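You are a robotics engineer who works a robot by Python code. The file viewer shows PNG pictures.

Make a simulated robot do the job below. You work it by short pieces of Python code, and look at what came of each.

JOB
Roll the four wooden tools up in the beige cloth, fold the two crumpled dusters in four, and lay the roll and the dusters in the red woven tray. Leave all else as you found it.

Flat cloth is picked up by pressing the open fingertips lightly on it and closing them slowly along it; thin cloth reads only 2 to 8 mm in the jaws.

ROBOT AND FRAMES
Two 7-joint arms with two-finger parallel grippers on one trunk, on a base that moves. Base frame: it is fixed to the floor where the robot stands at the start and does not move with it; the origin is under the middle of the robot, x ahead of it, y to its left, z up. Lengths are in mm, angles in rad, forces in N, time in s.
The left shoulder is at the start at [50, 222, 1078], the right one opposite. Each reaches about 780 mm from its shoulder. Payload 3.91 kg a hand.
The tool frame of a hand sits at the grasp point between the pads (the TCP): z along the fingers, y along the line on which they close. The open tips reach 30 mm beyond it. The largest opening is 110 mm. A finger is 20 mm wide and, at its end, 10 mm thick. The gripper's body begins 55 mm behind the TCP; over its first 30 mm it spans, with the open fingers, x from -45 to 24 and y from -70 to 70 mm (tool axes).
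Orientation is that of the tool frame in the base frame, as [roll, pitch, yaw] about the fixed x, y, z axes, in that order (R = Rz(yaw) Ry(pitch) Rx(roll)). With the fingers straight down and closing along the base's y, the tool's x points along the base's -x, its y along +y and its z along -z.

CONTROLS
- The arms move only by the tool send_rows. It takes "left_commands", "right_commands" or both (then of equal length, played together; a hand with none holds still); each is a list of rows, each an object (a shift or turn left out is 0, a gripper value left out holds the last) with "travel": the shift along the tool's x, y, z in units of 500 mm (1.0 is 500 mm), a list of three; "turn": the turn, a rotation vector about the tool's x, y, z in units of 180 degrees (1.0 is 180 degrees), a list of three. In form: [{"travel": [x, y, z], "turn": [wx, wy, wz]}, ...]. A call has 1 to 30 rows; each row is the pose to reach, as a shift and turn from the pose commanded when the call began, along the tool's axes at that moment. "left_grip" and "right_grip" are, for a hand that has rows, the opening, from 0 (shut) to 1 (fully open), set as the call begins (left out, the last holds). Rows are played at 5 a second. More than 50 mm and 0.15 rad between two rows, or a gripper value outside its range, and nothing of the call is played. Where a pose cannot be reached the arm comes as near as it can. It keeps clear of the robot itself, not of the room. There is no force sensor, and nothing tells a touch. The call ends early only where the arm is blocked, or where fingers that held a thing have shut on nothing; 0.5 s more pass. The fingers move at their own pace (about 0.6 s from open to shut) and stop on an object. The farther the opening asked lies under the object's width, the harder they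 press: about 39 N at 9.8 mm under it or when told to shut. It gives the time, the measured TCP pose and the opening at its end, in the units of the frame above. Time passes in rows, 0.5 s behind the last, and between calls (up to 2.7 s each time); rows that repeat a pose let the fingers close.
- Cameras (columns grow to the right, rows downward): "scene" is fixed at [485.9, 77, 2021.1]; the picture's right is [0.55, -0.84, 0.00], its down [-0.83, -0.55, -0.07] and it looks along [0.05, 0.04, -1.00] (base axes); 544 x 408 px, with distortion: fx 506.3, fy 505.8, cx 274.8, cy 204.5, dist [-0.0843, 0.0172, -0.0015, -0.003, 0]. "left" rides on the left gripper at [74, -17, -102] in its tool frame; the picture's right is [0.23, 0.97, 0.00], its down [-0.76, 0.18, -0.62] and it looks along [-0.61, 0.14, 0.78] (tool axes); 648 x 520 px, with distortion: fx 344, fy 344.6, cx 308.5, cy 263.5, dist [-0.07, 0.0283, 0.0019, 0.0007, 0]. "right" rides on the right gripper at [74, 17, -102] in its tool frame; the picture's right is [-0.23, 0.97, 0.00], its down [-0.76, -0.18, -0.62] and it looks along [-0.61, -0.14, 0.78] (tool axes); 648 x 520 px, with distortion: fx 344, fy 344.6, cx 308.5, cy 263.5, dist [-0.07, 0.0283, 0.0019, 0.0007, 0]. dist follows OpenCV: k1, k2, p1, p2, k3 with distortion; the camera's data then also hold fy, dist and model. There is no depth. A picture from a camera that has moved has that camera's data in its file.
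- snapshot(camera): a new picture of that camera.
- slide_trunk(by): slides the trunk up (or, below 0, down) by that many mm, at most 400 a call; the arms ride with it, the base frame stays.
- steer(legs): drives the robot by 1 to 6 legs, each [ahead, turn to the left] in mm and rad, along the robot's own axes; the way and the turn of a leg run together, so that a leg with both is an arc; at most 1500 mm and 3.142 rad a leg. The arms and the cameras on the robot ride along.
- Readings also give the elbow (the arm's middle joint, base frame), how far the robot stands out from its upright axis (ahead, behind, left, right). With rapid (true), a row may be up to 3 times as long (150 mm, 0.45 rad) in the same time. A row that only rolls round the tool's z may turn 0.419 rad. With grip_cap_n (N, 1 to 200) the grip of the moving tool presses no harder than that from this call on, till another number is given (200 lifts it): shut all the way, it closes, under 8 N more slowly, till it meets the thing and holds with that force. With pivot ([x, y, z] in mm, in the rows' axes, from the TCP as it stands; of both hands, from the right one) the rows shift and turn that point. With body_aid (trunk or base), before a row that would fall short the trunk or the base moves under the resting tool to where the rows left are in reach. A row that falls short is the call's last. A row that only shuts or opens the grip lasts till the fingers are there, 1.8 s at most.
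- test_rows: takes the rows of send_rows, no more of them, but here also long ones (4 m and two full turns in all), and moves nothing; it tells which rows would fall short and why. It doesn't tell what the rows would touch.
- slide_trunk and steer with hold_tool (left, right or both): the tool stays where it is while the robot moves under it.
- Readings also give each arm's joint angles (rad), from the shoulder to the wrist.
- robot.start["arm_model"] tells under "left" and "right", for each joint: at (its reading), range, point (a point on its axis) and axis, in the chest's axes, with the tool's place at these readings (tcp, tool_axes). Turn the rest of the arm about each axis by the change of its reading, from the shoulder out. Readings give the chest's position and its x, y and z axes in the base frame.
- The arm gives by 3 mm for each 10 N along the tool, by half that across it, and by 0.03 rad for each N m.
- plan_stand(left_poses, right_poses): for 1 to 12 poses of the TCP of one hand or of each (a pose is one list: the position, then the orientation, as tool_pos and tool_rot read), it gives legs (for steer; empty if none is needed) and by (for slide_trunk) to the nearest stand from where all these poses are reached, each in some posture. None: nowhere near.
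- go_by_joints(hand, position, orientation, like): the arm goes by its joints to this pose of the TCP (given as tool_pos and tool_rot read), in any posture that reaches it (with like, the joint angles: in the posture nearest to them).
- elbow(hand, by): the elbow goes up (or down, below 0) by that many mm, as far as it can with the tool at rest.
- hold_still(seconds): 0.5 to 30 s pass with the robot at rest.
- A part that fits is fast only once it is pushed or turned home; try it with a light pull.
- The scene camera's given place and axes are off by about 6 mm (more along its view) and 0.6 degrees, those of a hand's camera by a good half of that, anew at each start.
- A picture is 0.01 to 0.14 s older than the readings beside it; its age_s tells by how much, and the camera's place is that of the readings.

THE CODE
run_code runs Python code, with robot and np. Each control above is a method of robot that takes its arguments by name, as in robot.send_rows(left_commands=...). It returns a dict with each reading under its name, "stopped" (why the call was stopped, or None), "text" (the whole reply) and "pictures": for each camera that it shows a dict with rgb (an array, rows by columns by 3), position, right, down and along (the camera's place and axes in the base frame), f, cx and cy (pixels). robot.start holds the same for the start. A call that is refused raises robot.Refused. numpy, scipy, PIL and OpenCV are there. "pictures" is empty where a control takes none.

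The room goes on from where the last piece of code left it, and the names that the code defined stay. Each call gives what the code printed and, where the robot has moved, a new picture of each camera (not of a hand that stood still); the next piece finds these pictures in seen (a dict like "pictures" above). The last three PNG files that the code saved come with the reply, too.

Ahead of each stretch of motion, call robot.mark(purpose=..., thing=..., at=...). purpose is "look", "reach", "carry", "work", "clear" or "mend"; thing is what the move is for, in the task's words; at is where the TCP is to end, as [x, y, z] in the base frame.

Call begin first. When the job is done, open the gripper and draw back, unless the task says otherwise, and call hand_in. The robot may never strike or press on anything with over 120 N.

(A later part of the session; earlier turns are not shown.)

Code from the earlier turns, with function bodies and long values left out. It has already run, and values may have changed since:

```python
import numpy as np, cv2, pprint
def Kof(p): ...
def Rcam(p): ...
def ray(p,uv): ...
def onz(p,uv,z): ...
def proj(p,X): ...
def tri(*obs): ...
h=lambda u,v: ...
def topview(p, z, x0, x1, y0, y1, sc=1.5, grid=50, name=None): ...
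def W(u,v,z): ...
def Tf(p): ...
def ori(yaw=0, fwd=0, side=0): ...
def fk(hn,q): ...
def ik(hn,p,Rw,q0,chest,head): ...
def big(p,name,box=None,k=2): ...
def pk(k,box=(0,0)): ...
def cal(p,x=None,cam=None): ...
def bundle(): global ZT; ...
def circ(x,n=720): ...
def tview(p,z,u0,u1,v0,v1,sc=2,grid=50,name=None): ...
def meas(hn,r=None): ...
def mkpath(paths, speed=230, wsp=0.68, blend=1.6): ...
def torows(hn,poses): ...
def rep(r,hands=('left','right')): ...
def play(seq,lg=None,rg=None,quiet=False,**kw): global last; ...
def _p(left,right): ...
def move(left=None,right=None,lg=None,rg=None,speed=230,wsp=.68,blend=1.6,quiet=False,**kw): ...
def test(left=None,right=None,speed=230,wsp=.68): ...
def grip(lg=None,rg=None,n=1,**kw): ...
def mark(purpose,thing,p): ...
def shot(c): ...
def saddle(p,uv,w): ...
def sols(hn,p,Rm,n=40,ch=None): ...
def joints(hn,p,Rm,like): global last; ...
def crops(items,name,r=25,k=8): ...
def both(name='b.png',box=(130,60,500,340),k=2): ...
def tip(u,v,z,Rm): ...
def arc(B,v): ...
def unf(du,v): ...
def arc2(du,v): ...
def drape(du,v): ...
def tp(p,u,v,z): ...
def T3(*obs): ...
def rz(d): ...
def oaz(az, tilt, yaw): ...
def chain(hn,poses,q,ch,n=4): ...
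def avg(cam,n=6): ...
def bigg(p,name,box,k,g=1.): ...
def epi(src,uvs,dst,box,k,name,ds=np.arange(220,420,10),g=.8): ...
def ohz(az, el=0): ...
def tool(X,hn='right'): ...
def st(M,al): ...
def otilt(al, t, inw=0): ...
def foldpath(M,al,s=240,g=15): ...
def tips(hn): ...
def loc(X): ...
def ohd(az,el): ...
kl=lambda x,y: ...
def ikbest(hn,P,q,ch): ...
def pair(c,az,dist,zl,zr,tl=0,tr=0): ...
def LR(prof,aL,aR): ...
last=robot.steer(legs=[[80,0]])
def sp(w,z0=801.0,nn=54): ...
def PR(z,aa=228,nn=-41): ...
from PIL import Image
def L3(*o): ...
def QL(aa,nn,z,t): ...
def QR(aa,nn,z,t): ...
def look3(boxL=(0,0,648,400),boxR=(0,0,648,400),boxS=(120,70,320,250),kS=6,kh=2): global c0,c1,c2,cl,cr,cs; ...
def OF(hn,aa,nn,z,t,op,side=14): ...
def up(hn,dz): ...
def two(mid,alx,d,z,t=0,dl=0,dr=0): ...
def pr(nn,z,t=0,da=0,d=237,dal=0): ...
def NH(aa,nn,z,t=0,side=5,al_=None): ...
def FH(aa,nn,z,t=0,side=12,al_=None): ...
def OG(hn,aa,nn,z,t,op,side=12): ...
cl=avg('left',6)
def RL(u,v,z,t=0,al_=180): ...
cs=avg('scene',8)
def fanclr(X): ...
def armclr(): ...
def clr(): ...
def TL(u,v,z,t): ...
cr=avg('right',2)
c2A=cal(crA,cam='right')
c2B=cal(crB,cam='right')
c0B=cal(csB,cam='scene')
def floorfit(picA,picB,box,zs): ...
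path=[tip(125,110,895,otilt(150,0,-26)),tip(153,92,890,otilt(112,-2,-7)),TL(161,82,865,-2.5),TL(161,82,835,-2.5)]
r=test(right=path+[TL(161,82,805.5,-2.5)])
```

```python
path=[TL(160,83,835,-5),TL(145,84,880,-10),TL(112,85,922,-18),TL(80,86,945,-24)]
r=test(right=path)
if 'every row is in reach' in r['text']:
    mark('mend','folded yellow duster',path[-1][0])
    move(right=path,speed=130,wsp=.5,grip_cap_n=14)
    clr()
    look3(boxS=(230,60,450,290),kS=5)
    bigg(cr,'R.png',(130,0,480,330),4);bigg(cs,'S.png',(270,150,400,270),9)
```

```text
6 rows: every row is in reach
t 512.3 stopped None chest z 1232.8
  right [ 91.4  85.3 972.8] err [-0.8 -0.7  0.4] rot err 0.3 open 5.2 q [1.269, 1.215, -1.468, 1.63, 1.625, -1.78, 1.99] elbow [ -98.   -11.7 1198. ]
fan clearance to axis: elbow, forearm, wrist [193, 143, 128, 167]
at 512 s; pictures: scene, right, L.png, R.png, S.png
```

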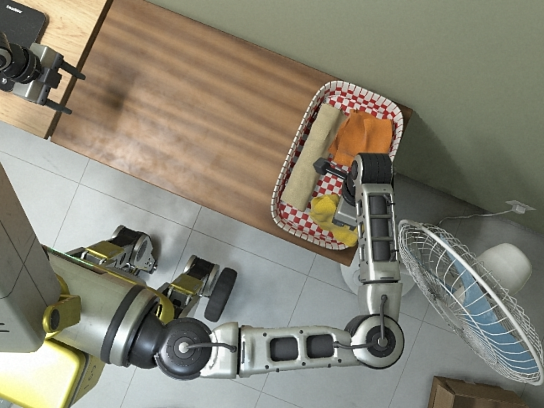

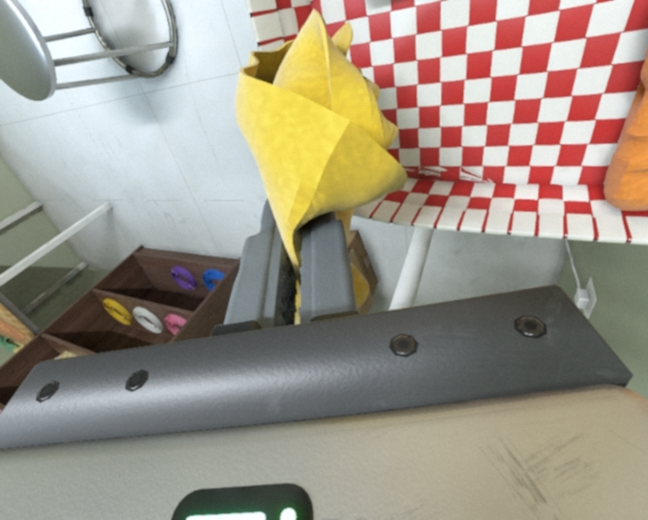

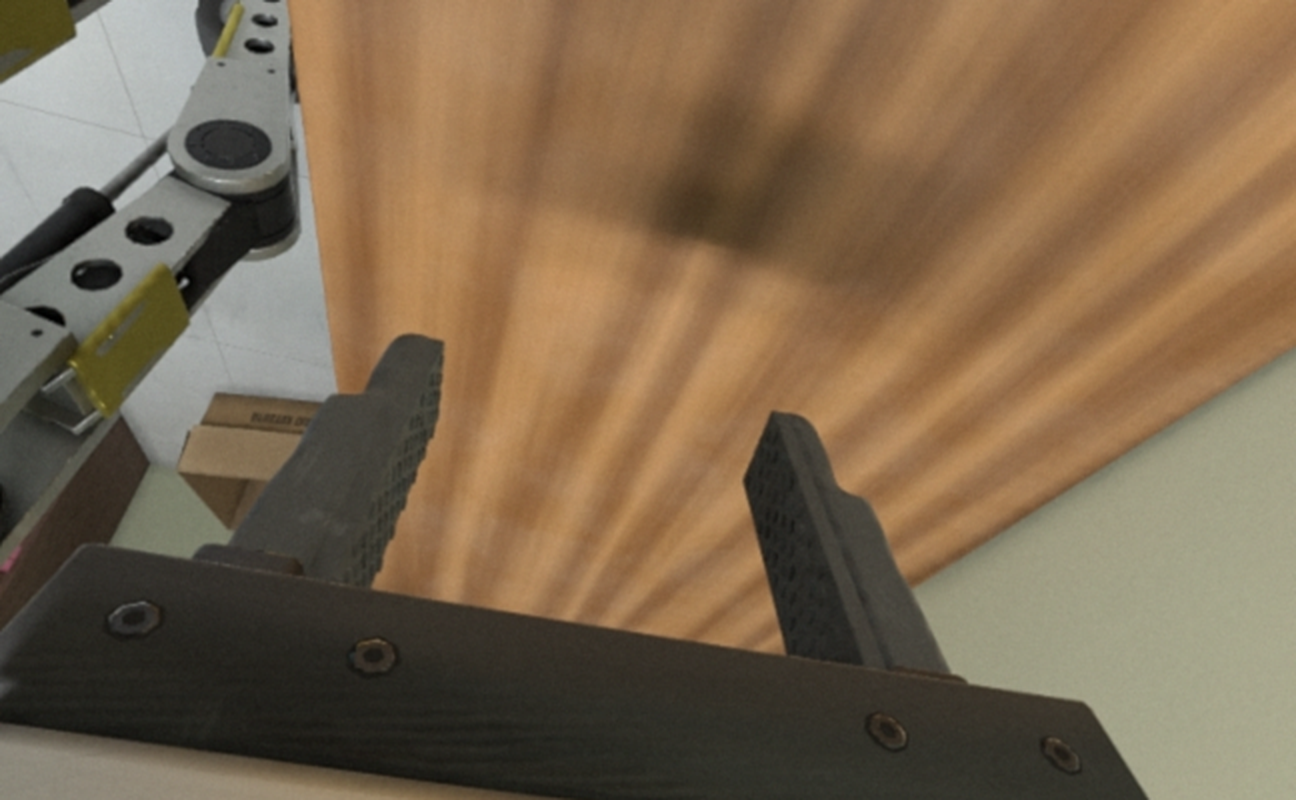

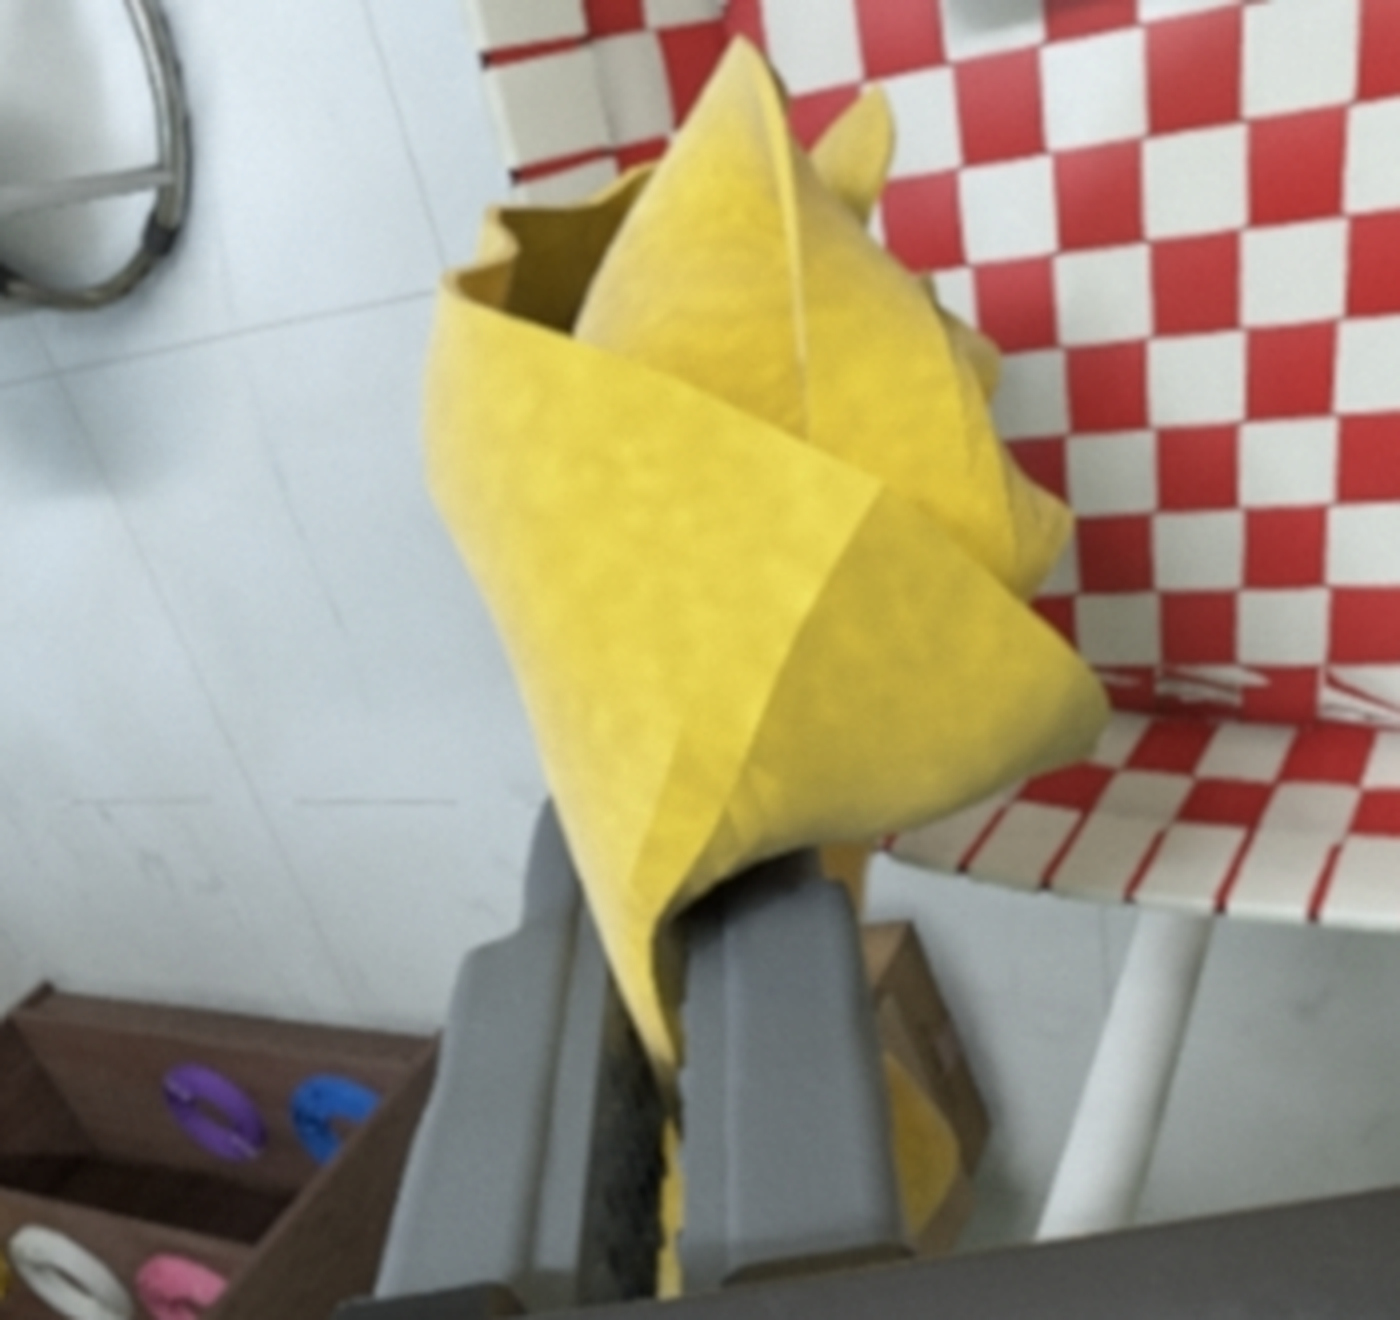

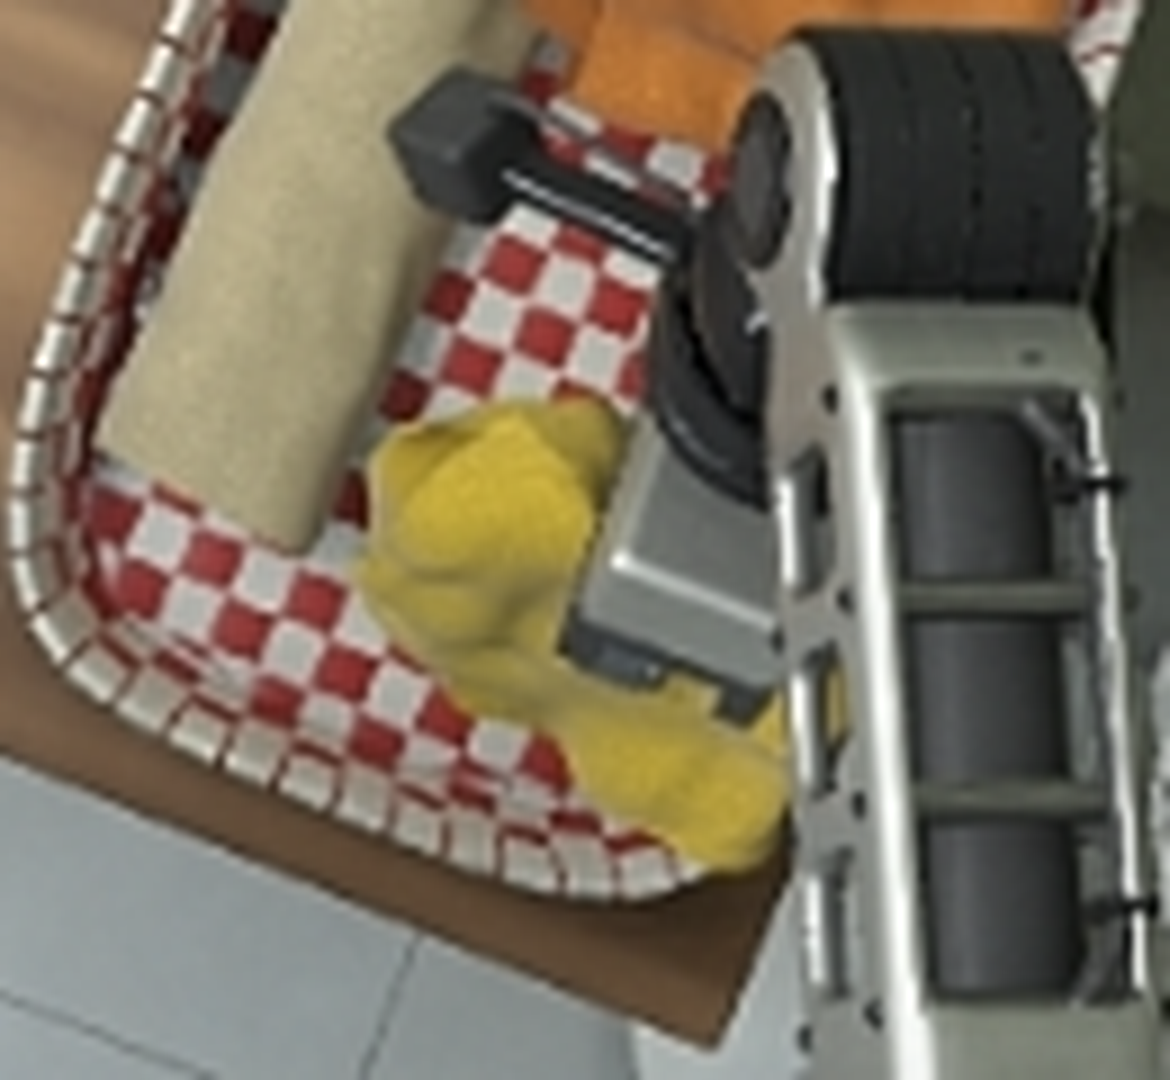

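```python
oLk=otilt(92,0,-60)
pathL=[tip(112,520,950,otilt(92,0,-42)),tip(100,275,938,oLk)]
p,Rm=pathL[-1]; print('cam',Tf(p+Rm@np.array([74,-17,-102])),'wrist',Tf(p-190*Rm[:,2]))
r=test(left=pathL)
if 'every row is in reach' in r['text']:
    mark('look','folded yellow duster',pathL[-1][0])
    move(left=pathL,lg=100,speed=240)
    look3(boxS=(230,60,450,290),kS=5)
    def showL(box=(170,0,470,260),k=4,g=.85,name='L.png'):
        a=cl['rgb'].astype(float)/255
        Image.fromarray((255*a**g).astype(np.uint8)).crop(box).rotate(180).resize(((box[2]-box[0])*k,(box[3]-box[1])*k),Image.LANCZOS).save(name)
    showL()
```

```text
cam [ 77.7 425.6 939.9] wrist [  93.4  465.4 1048. ]
11 rows: every row is in reach
t 516.1 stopped None chest z 1233.5
  left [ 98.3 300.6 953. ] err [-0.7 -0.3  0. ] rot err 0.1 open 100.4 q [1.129, 0.202, -1.686, 1.621, 1.26, -0.358, -0.155] elbow [  50.6  744.9 1105. ]
at 516 s; pictures: scene, left, R.png, S.png, L.png
```

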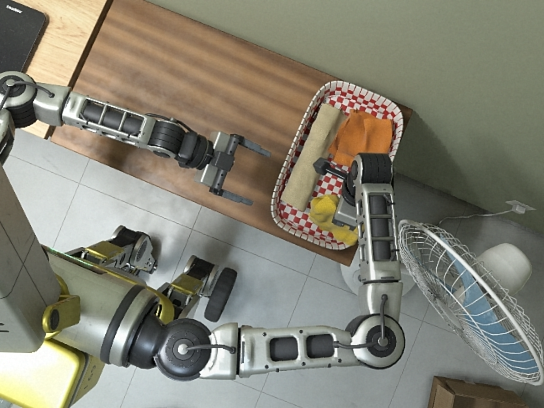

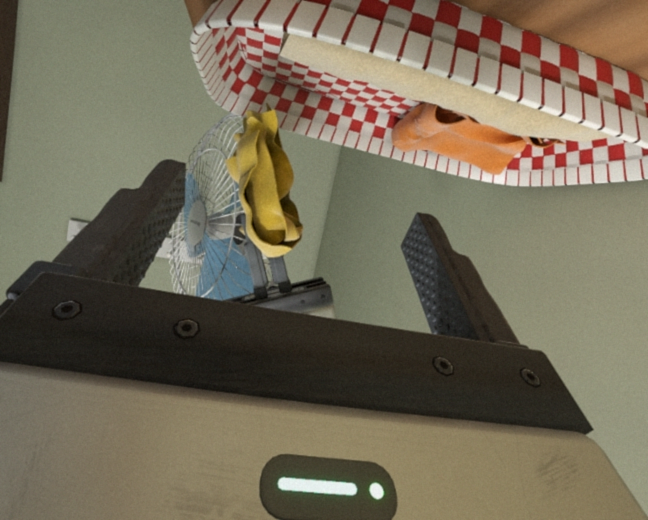

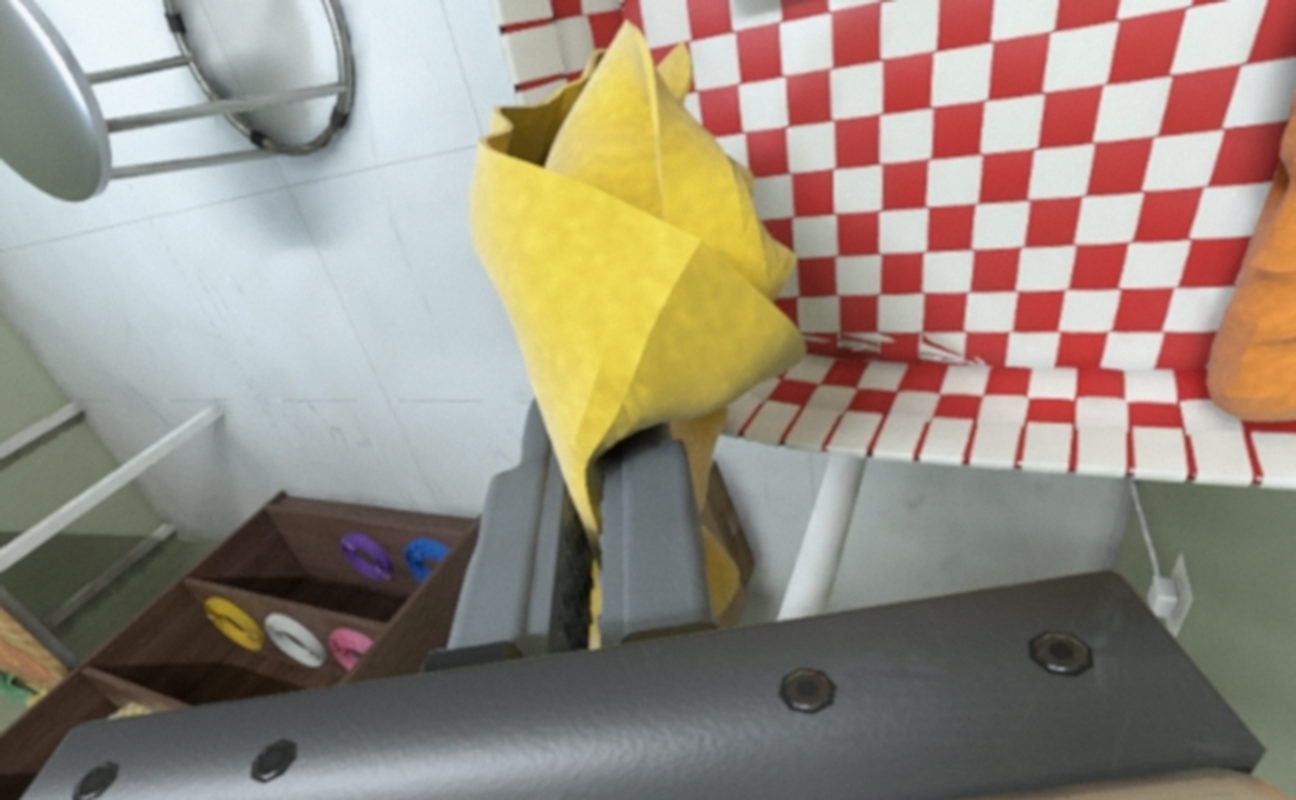

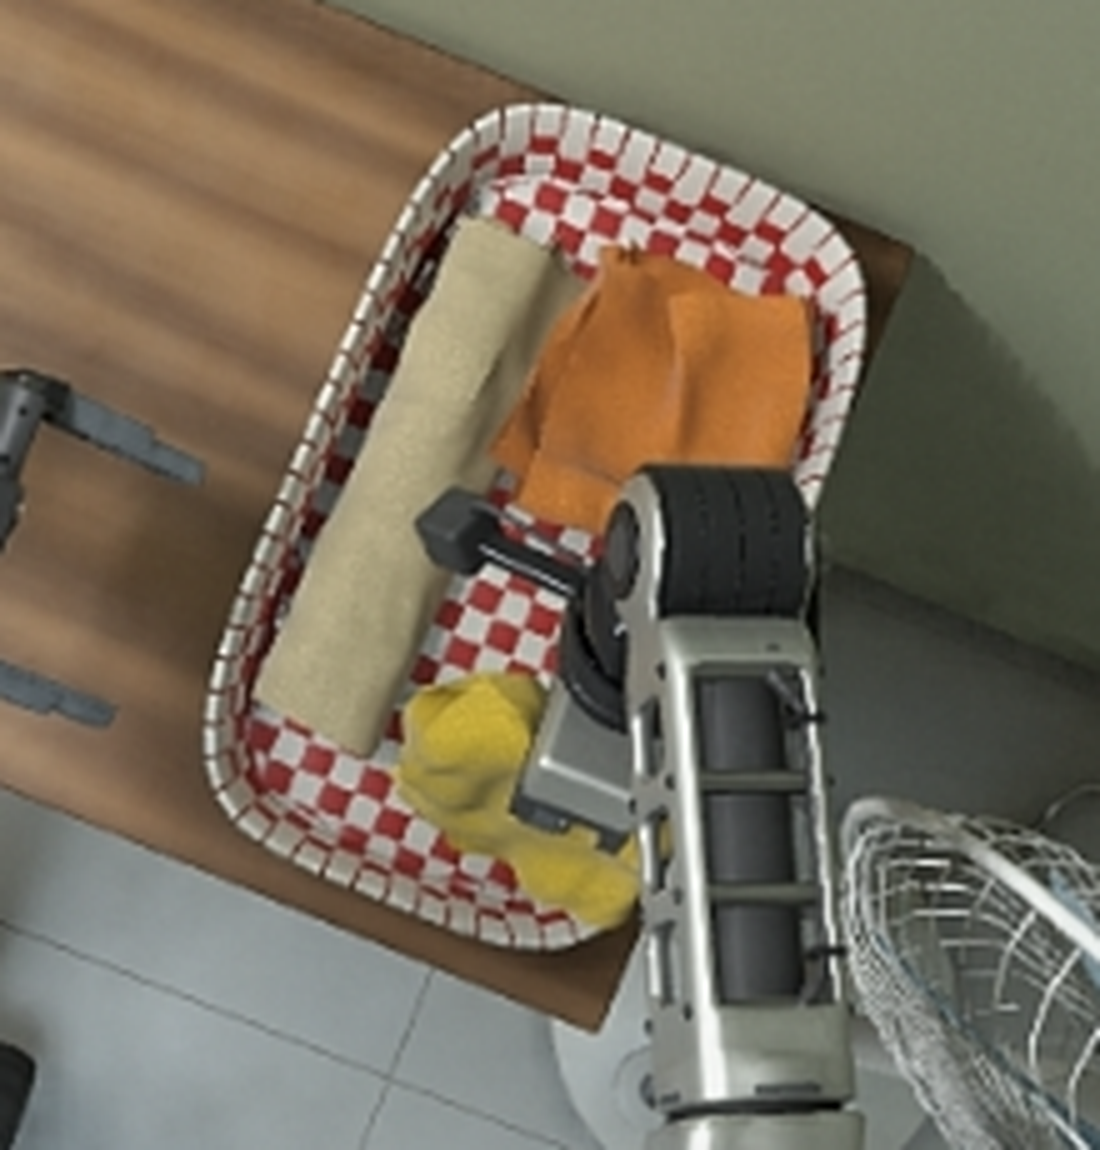

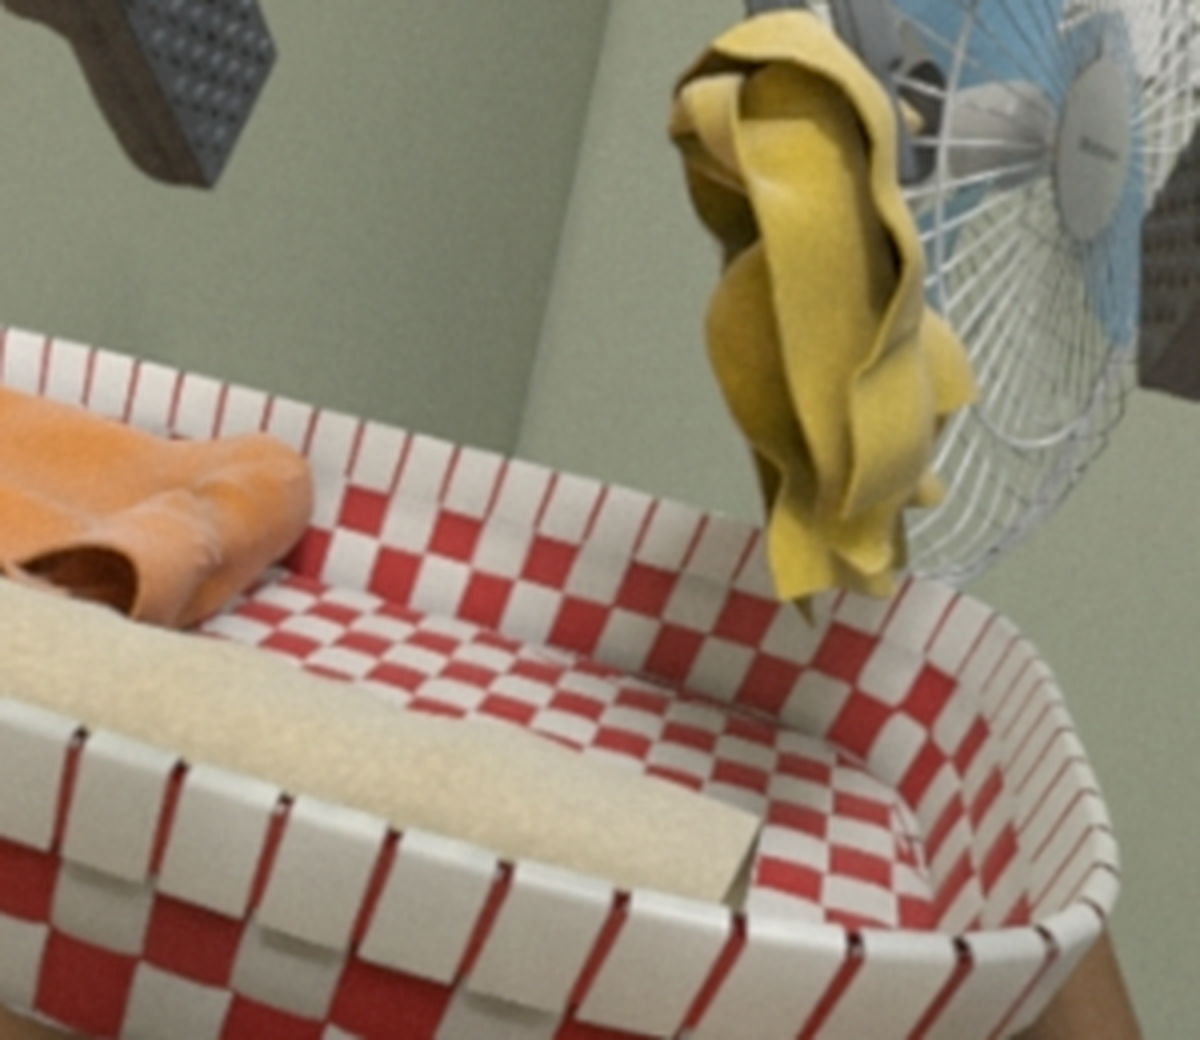

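```python
cl=avg('left',8); c1=cal(cl,cam='left')
showL((210,95,320,270),8,.7)
def PLr(box,k): return lambda u,v:(box[2]-(u+.5)/k-.5,box[3]-(v+.5)/k-.5)
PLL=PLr((170,0,470,260),4)
def onv(p,uv,v):
    o,d=ray(p,uv); o2=Tf(o); d2=Tf(o+d*100)-o2; return (o2+d2*(v-o2[1])/d2[1]).round()
for nm,uv in (('top',(790,15)),('corner a',(780,600)),('corner b',(812,622)),('corner c',(890,595)),('c2',(870,570)),('loop1',(975,400)),('loop2',(940,495)),('bulge',(708,320)),('kink',(672,120))):
    print(nm,[onv(c1,PLL(*uv),v) for v in (145,90,25)])
```

```text
top [array([ 97., 145., 977.]), array([101.,  90., 985.]), array([105.,  25., 993.])]
corner a [array([ 78., 145., 864.]), array([ 78.,  90., 849.]), array([ 78.,  25., 831.])]
corner b [array([ 71., 145., 861.]), array([ 70.,  90., 846.]), array([ 68.,  25., 828.])]
corner c [array([ 57., 145., 870.]), array([ 53.,  90., 856.]), array([ 49.,  25., 840.])]
c2 [array([ 62., 145., 874.]), array([ 59.,  90., 860.]), array([ 55.,  25., 845.])]
loop1 [array([ 48., 145., 910.]), array([ 42.,  90., 903.]), array([ 35.,  25., 896.])]
loop2 [array([ 51., 145., 890.]), array([ 46.,  90., 881.]), array([ 40.,  25., 869.])]
bulge [array([102., 145., 914.]), array([107.,  90., 909.]), array([112.,  25., 902.])]
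kink [array([117., 145., 952.]), array([125.,  90., 954.]), array([134.,  25., 957.])]
at 516 s; pictures: L.png
```

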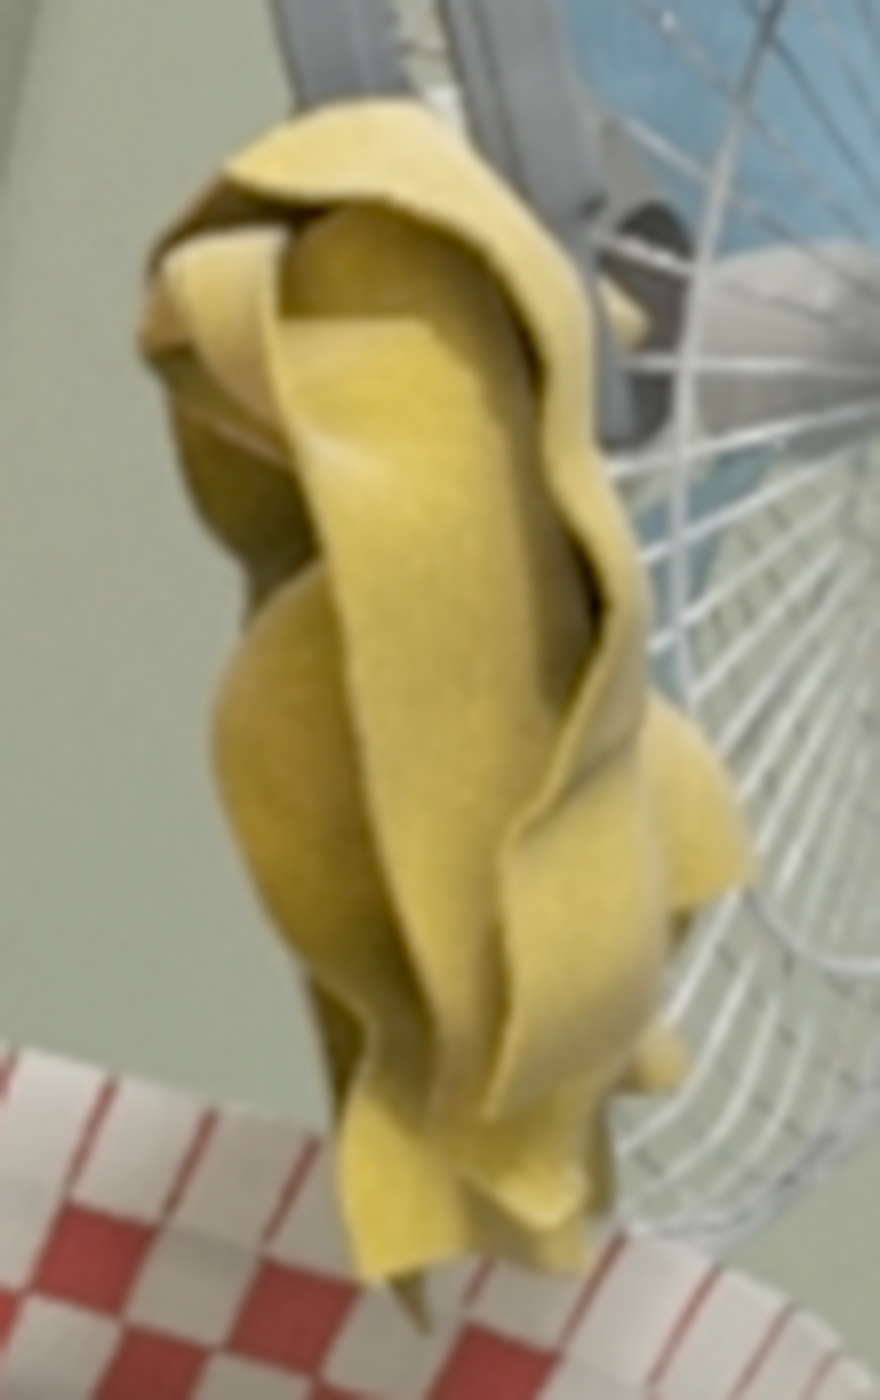

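```python
pa=[TL(40,87,950,-18),TL(17,87,940,-15),TL(17,87,925,-15)]
pb=[TL(45,87,919,-18),TL(66,88,903,-21),TL(90,88,881,-24),TL(111,88,858,-27),TL(131,88,835,-29),TL(148,88,819,-30)]
r=test(right=pa+pb)
if 'every row is in reach' in r['text']:
    mark('mend','folded yellow duster',pb[-1][0])
    move(right=pa+pb[:3],speed=85,wsp=.45)
    clr()
    look3(boxS=(230,60,450,290),kS=5)
    bigg(cr,'R.png',(100,0,480,330),3);bigg(cs,'S.png',(270,150,400,270),8);showL((170,10,370,220),5,.8)
```

```text
8 rows: every row is in reach
t 519.2 stopped None chest z 1233.5
  right [101.1  87.7 908.9] err [-1.1 -0.3  0.5] rot err 0.2 open 5.2 q [1.183, 1.124, -1.543, 1.499, 1.581, -1.628, 1.943] elbow [ -79.4    0.  1179. ]
fan clearance to axis: elbow, forearm, wrist [181, 129, 112, 151]
at 519 s; pictures: scene, right, R.png, S.png, L.png
```

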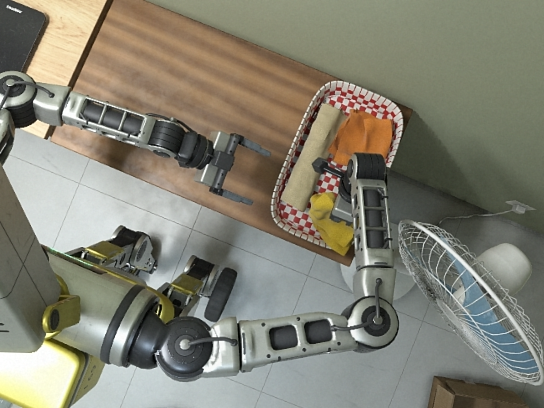

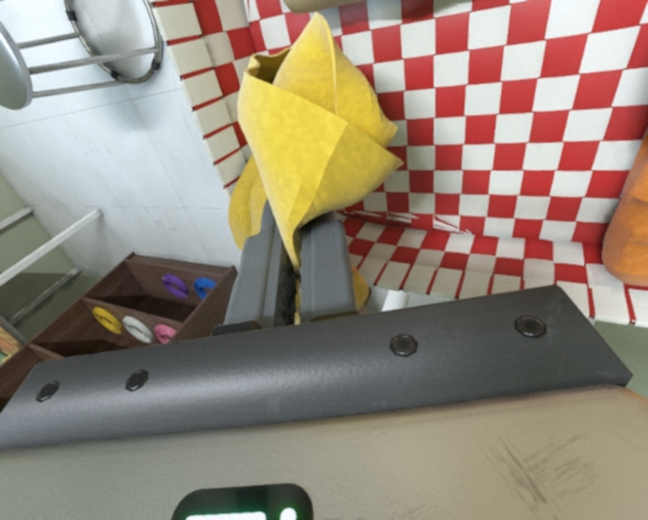

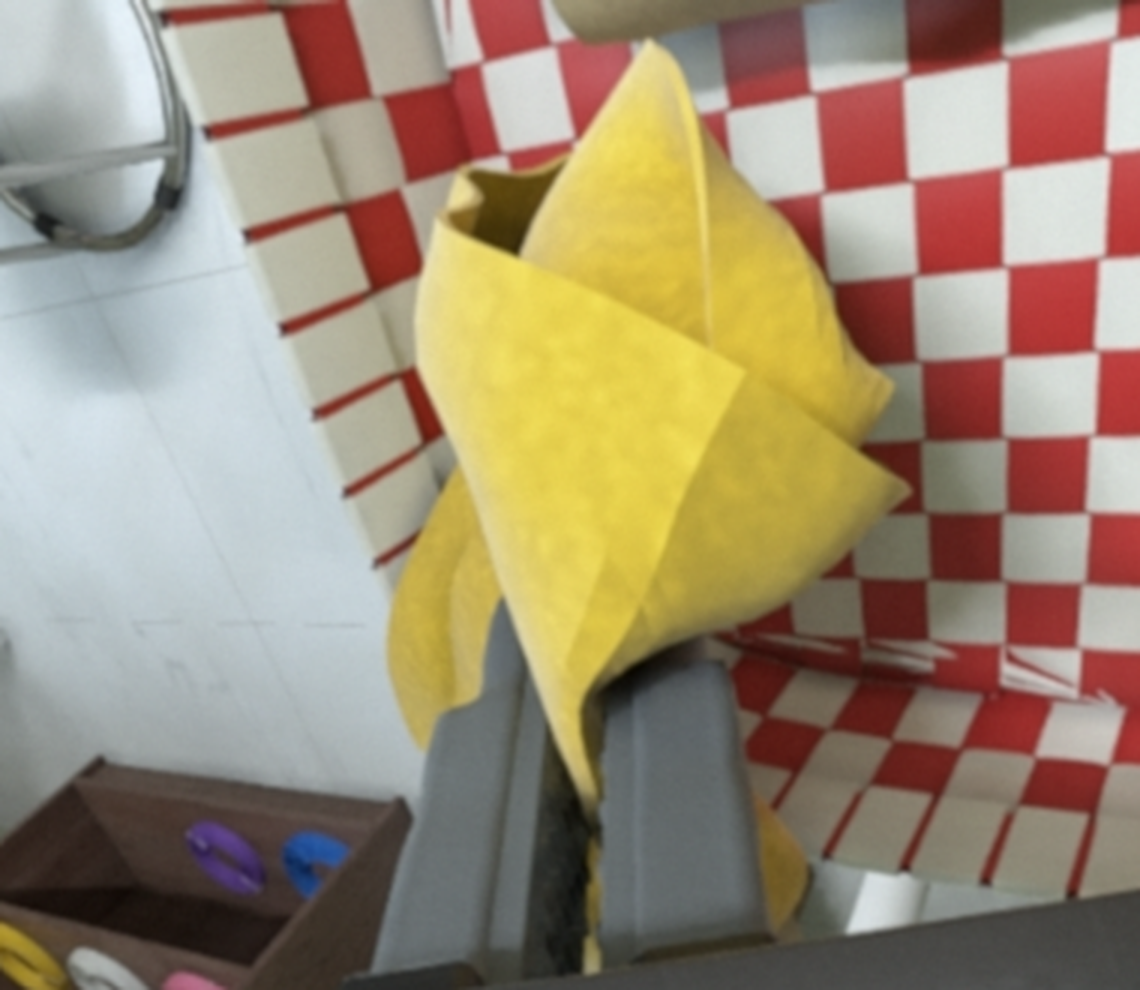

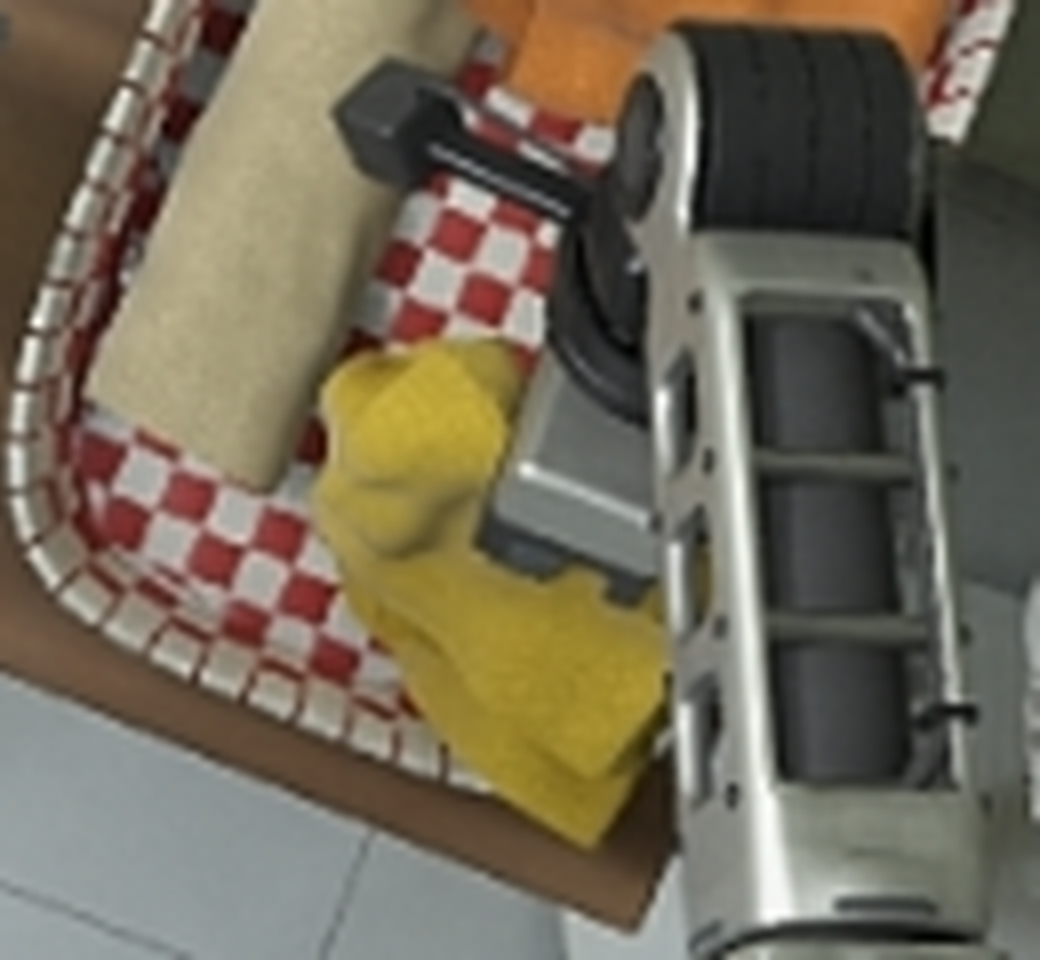

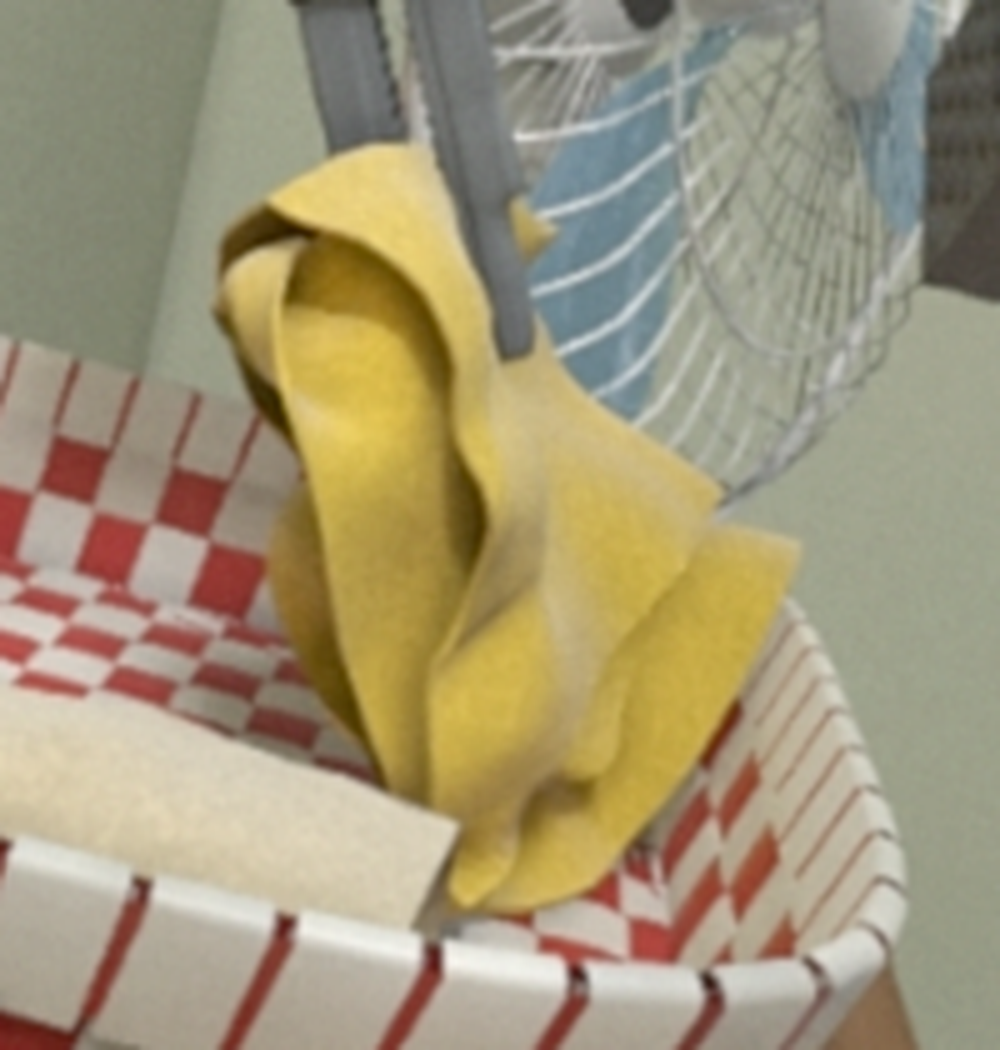

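```python
pb=[TL(115,88,871,-26),TL(138,89,856,-28),TL(153,89,837,-30),TL(158,89,820,-30)]
r=test(right=pb)
if 'every row is in reach' in r['text']:
    mark('mend','folded yellow duster',pb[-1][0])
    move(right=pb,speed=70,wsp=.45)
    clr()
    look3(boxS=(230,60,450,290),kS=5)
    bigg(cr,'R.png',(100,0,480,330),3);bigg(cs,'S.png',(270,150,400,270),8);showL((190,10,420,190),5,.8)
```

```text
4 rows: every row is in reach
t 521.8 stopped None chest z 1233.6
  right [172.5  88.4 846.3] err [-0.5 -0.6  0.3] rot err 0.3 open 5.2 q [1.147, 0.689, -1.59, 0.768, 1.59, -1.651, 1.651] elbow [   5.5   86.6 1133. ]
fan clearance to axis: elbow, forearm, wrist [170, 133, 144, 179]
at 522 s; pictures: scene, right, R.png, S.png, L.png
```

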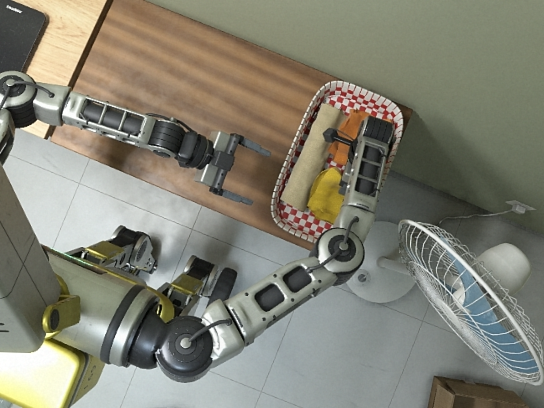

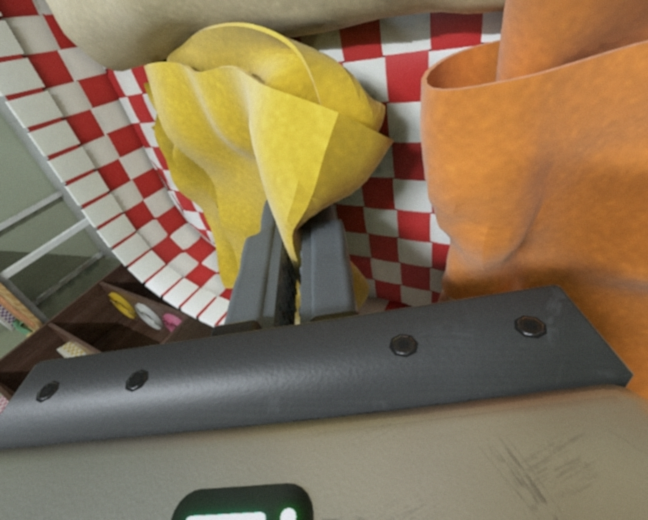

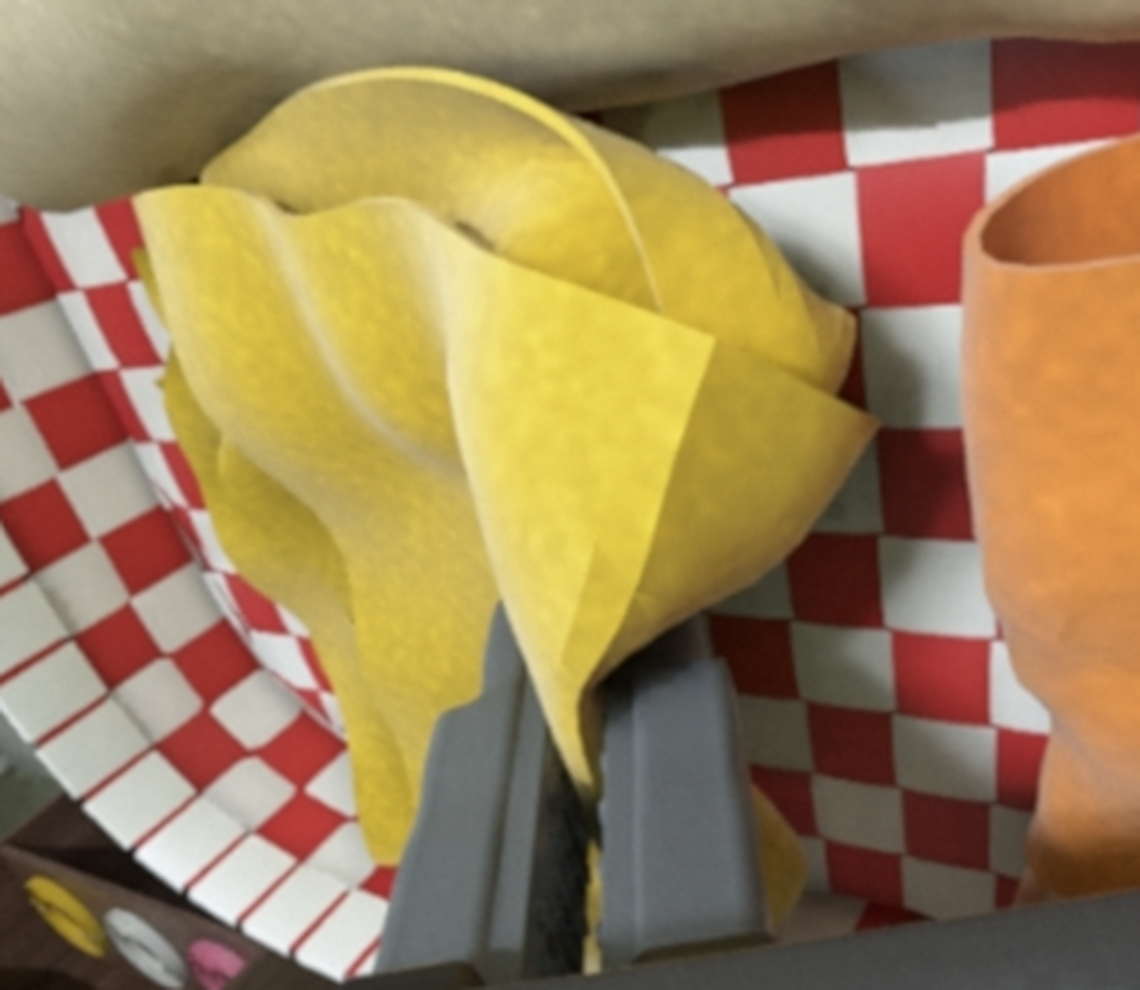

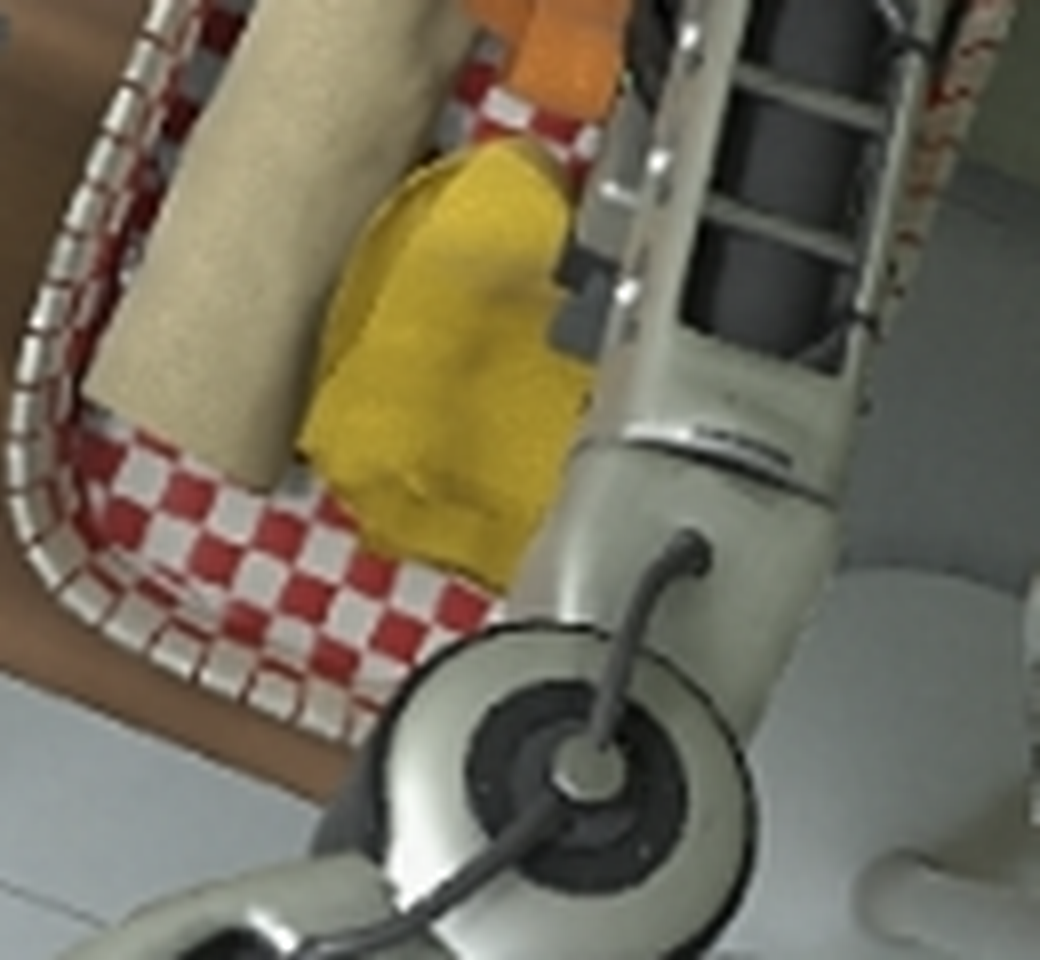

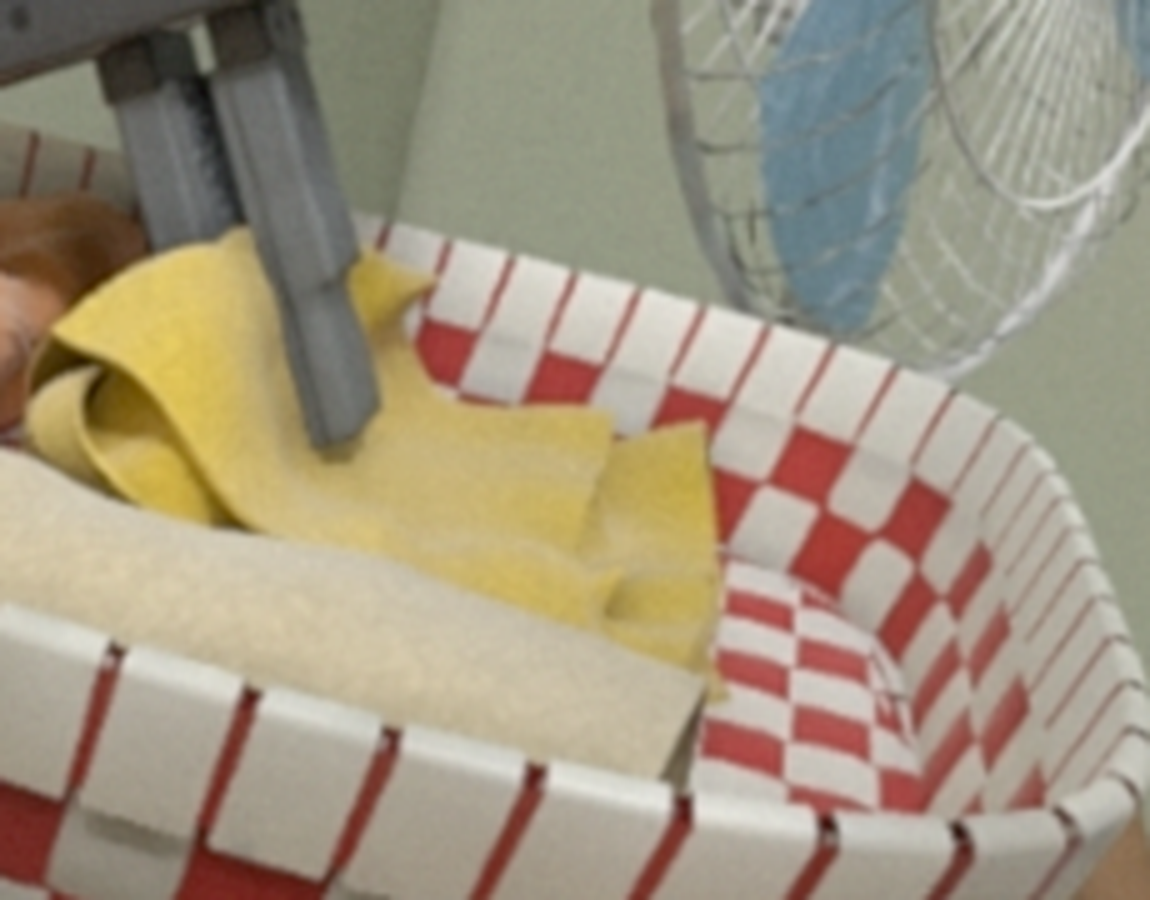

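```python
path=[TL(170,89,848,-28),TL(180,92,885,-18),TL(170,100,930,-3)]
r=test(right=path)
mark('clear','folded yellow duster',path[-1][0])
play({'right':[TL(157,89,822,-30),TL(157,89,823,-30)]},None,32,grip_cap_n=14)
move(right=path,speed=120,wsp=.55)
clr()
look3(boxS=(230,60,450,290),kS=5)
bigg(cr,'R.png',(70,0,470,300),3,1.2);bigg(cs,'S.png',(270,150,400,270),8);showL((190,10,420,190),5,.8)
```

```text
6 rows: every row is in reach
t 522.4 stopped None chest z 1233.6
  right [171.3  88.1 849.7] err [-0.7 -0.9  0.7] rot err 0.3 open 32.2 q [1.15, 0.703, -1.587, 0.792, 1.59, -1.656, 1.662] elbow [   3.7   82.8 1135. ]
t 524.3 stopped None chest z 1232.6
  right [171.   99.7 960.4] err [-0.6 -0.3  0.4] rot err 0.3 open 32.2 q [1.314, 1.162, -1.503, 1.606, 1.482, -1.457, 2.019] elbow [ -83.5   -5.3 1199. ]
fan clearance to axis: elbow, forearm, wrist [185, 142, 139, 184]
at 524 s; pictures: scene, right, R.png, S.png, L.png
```

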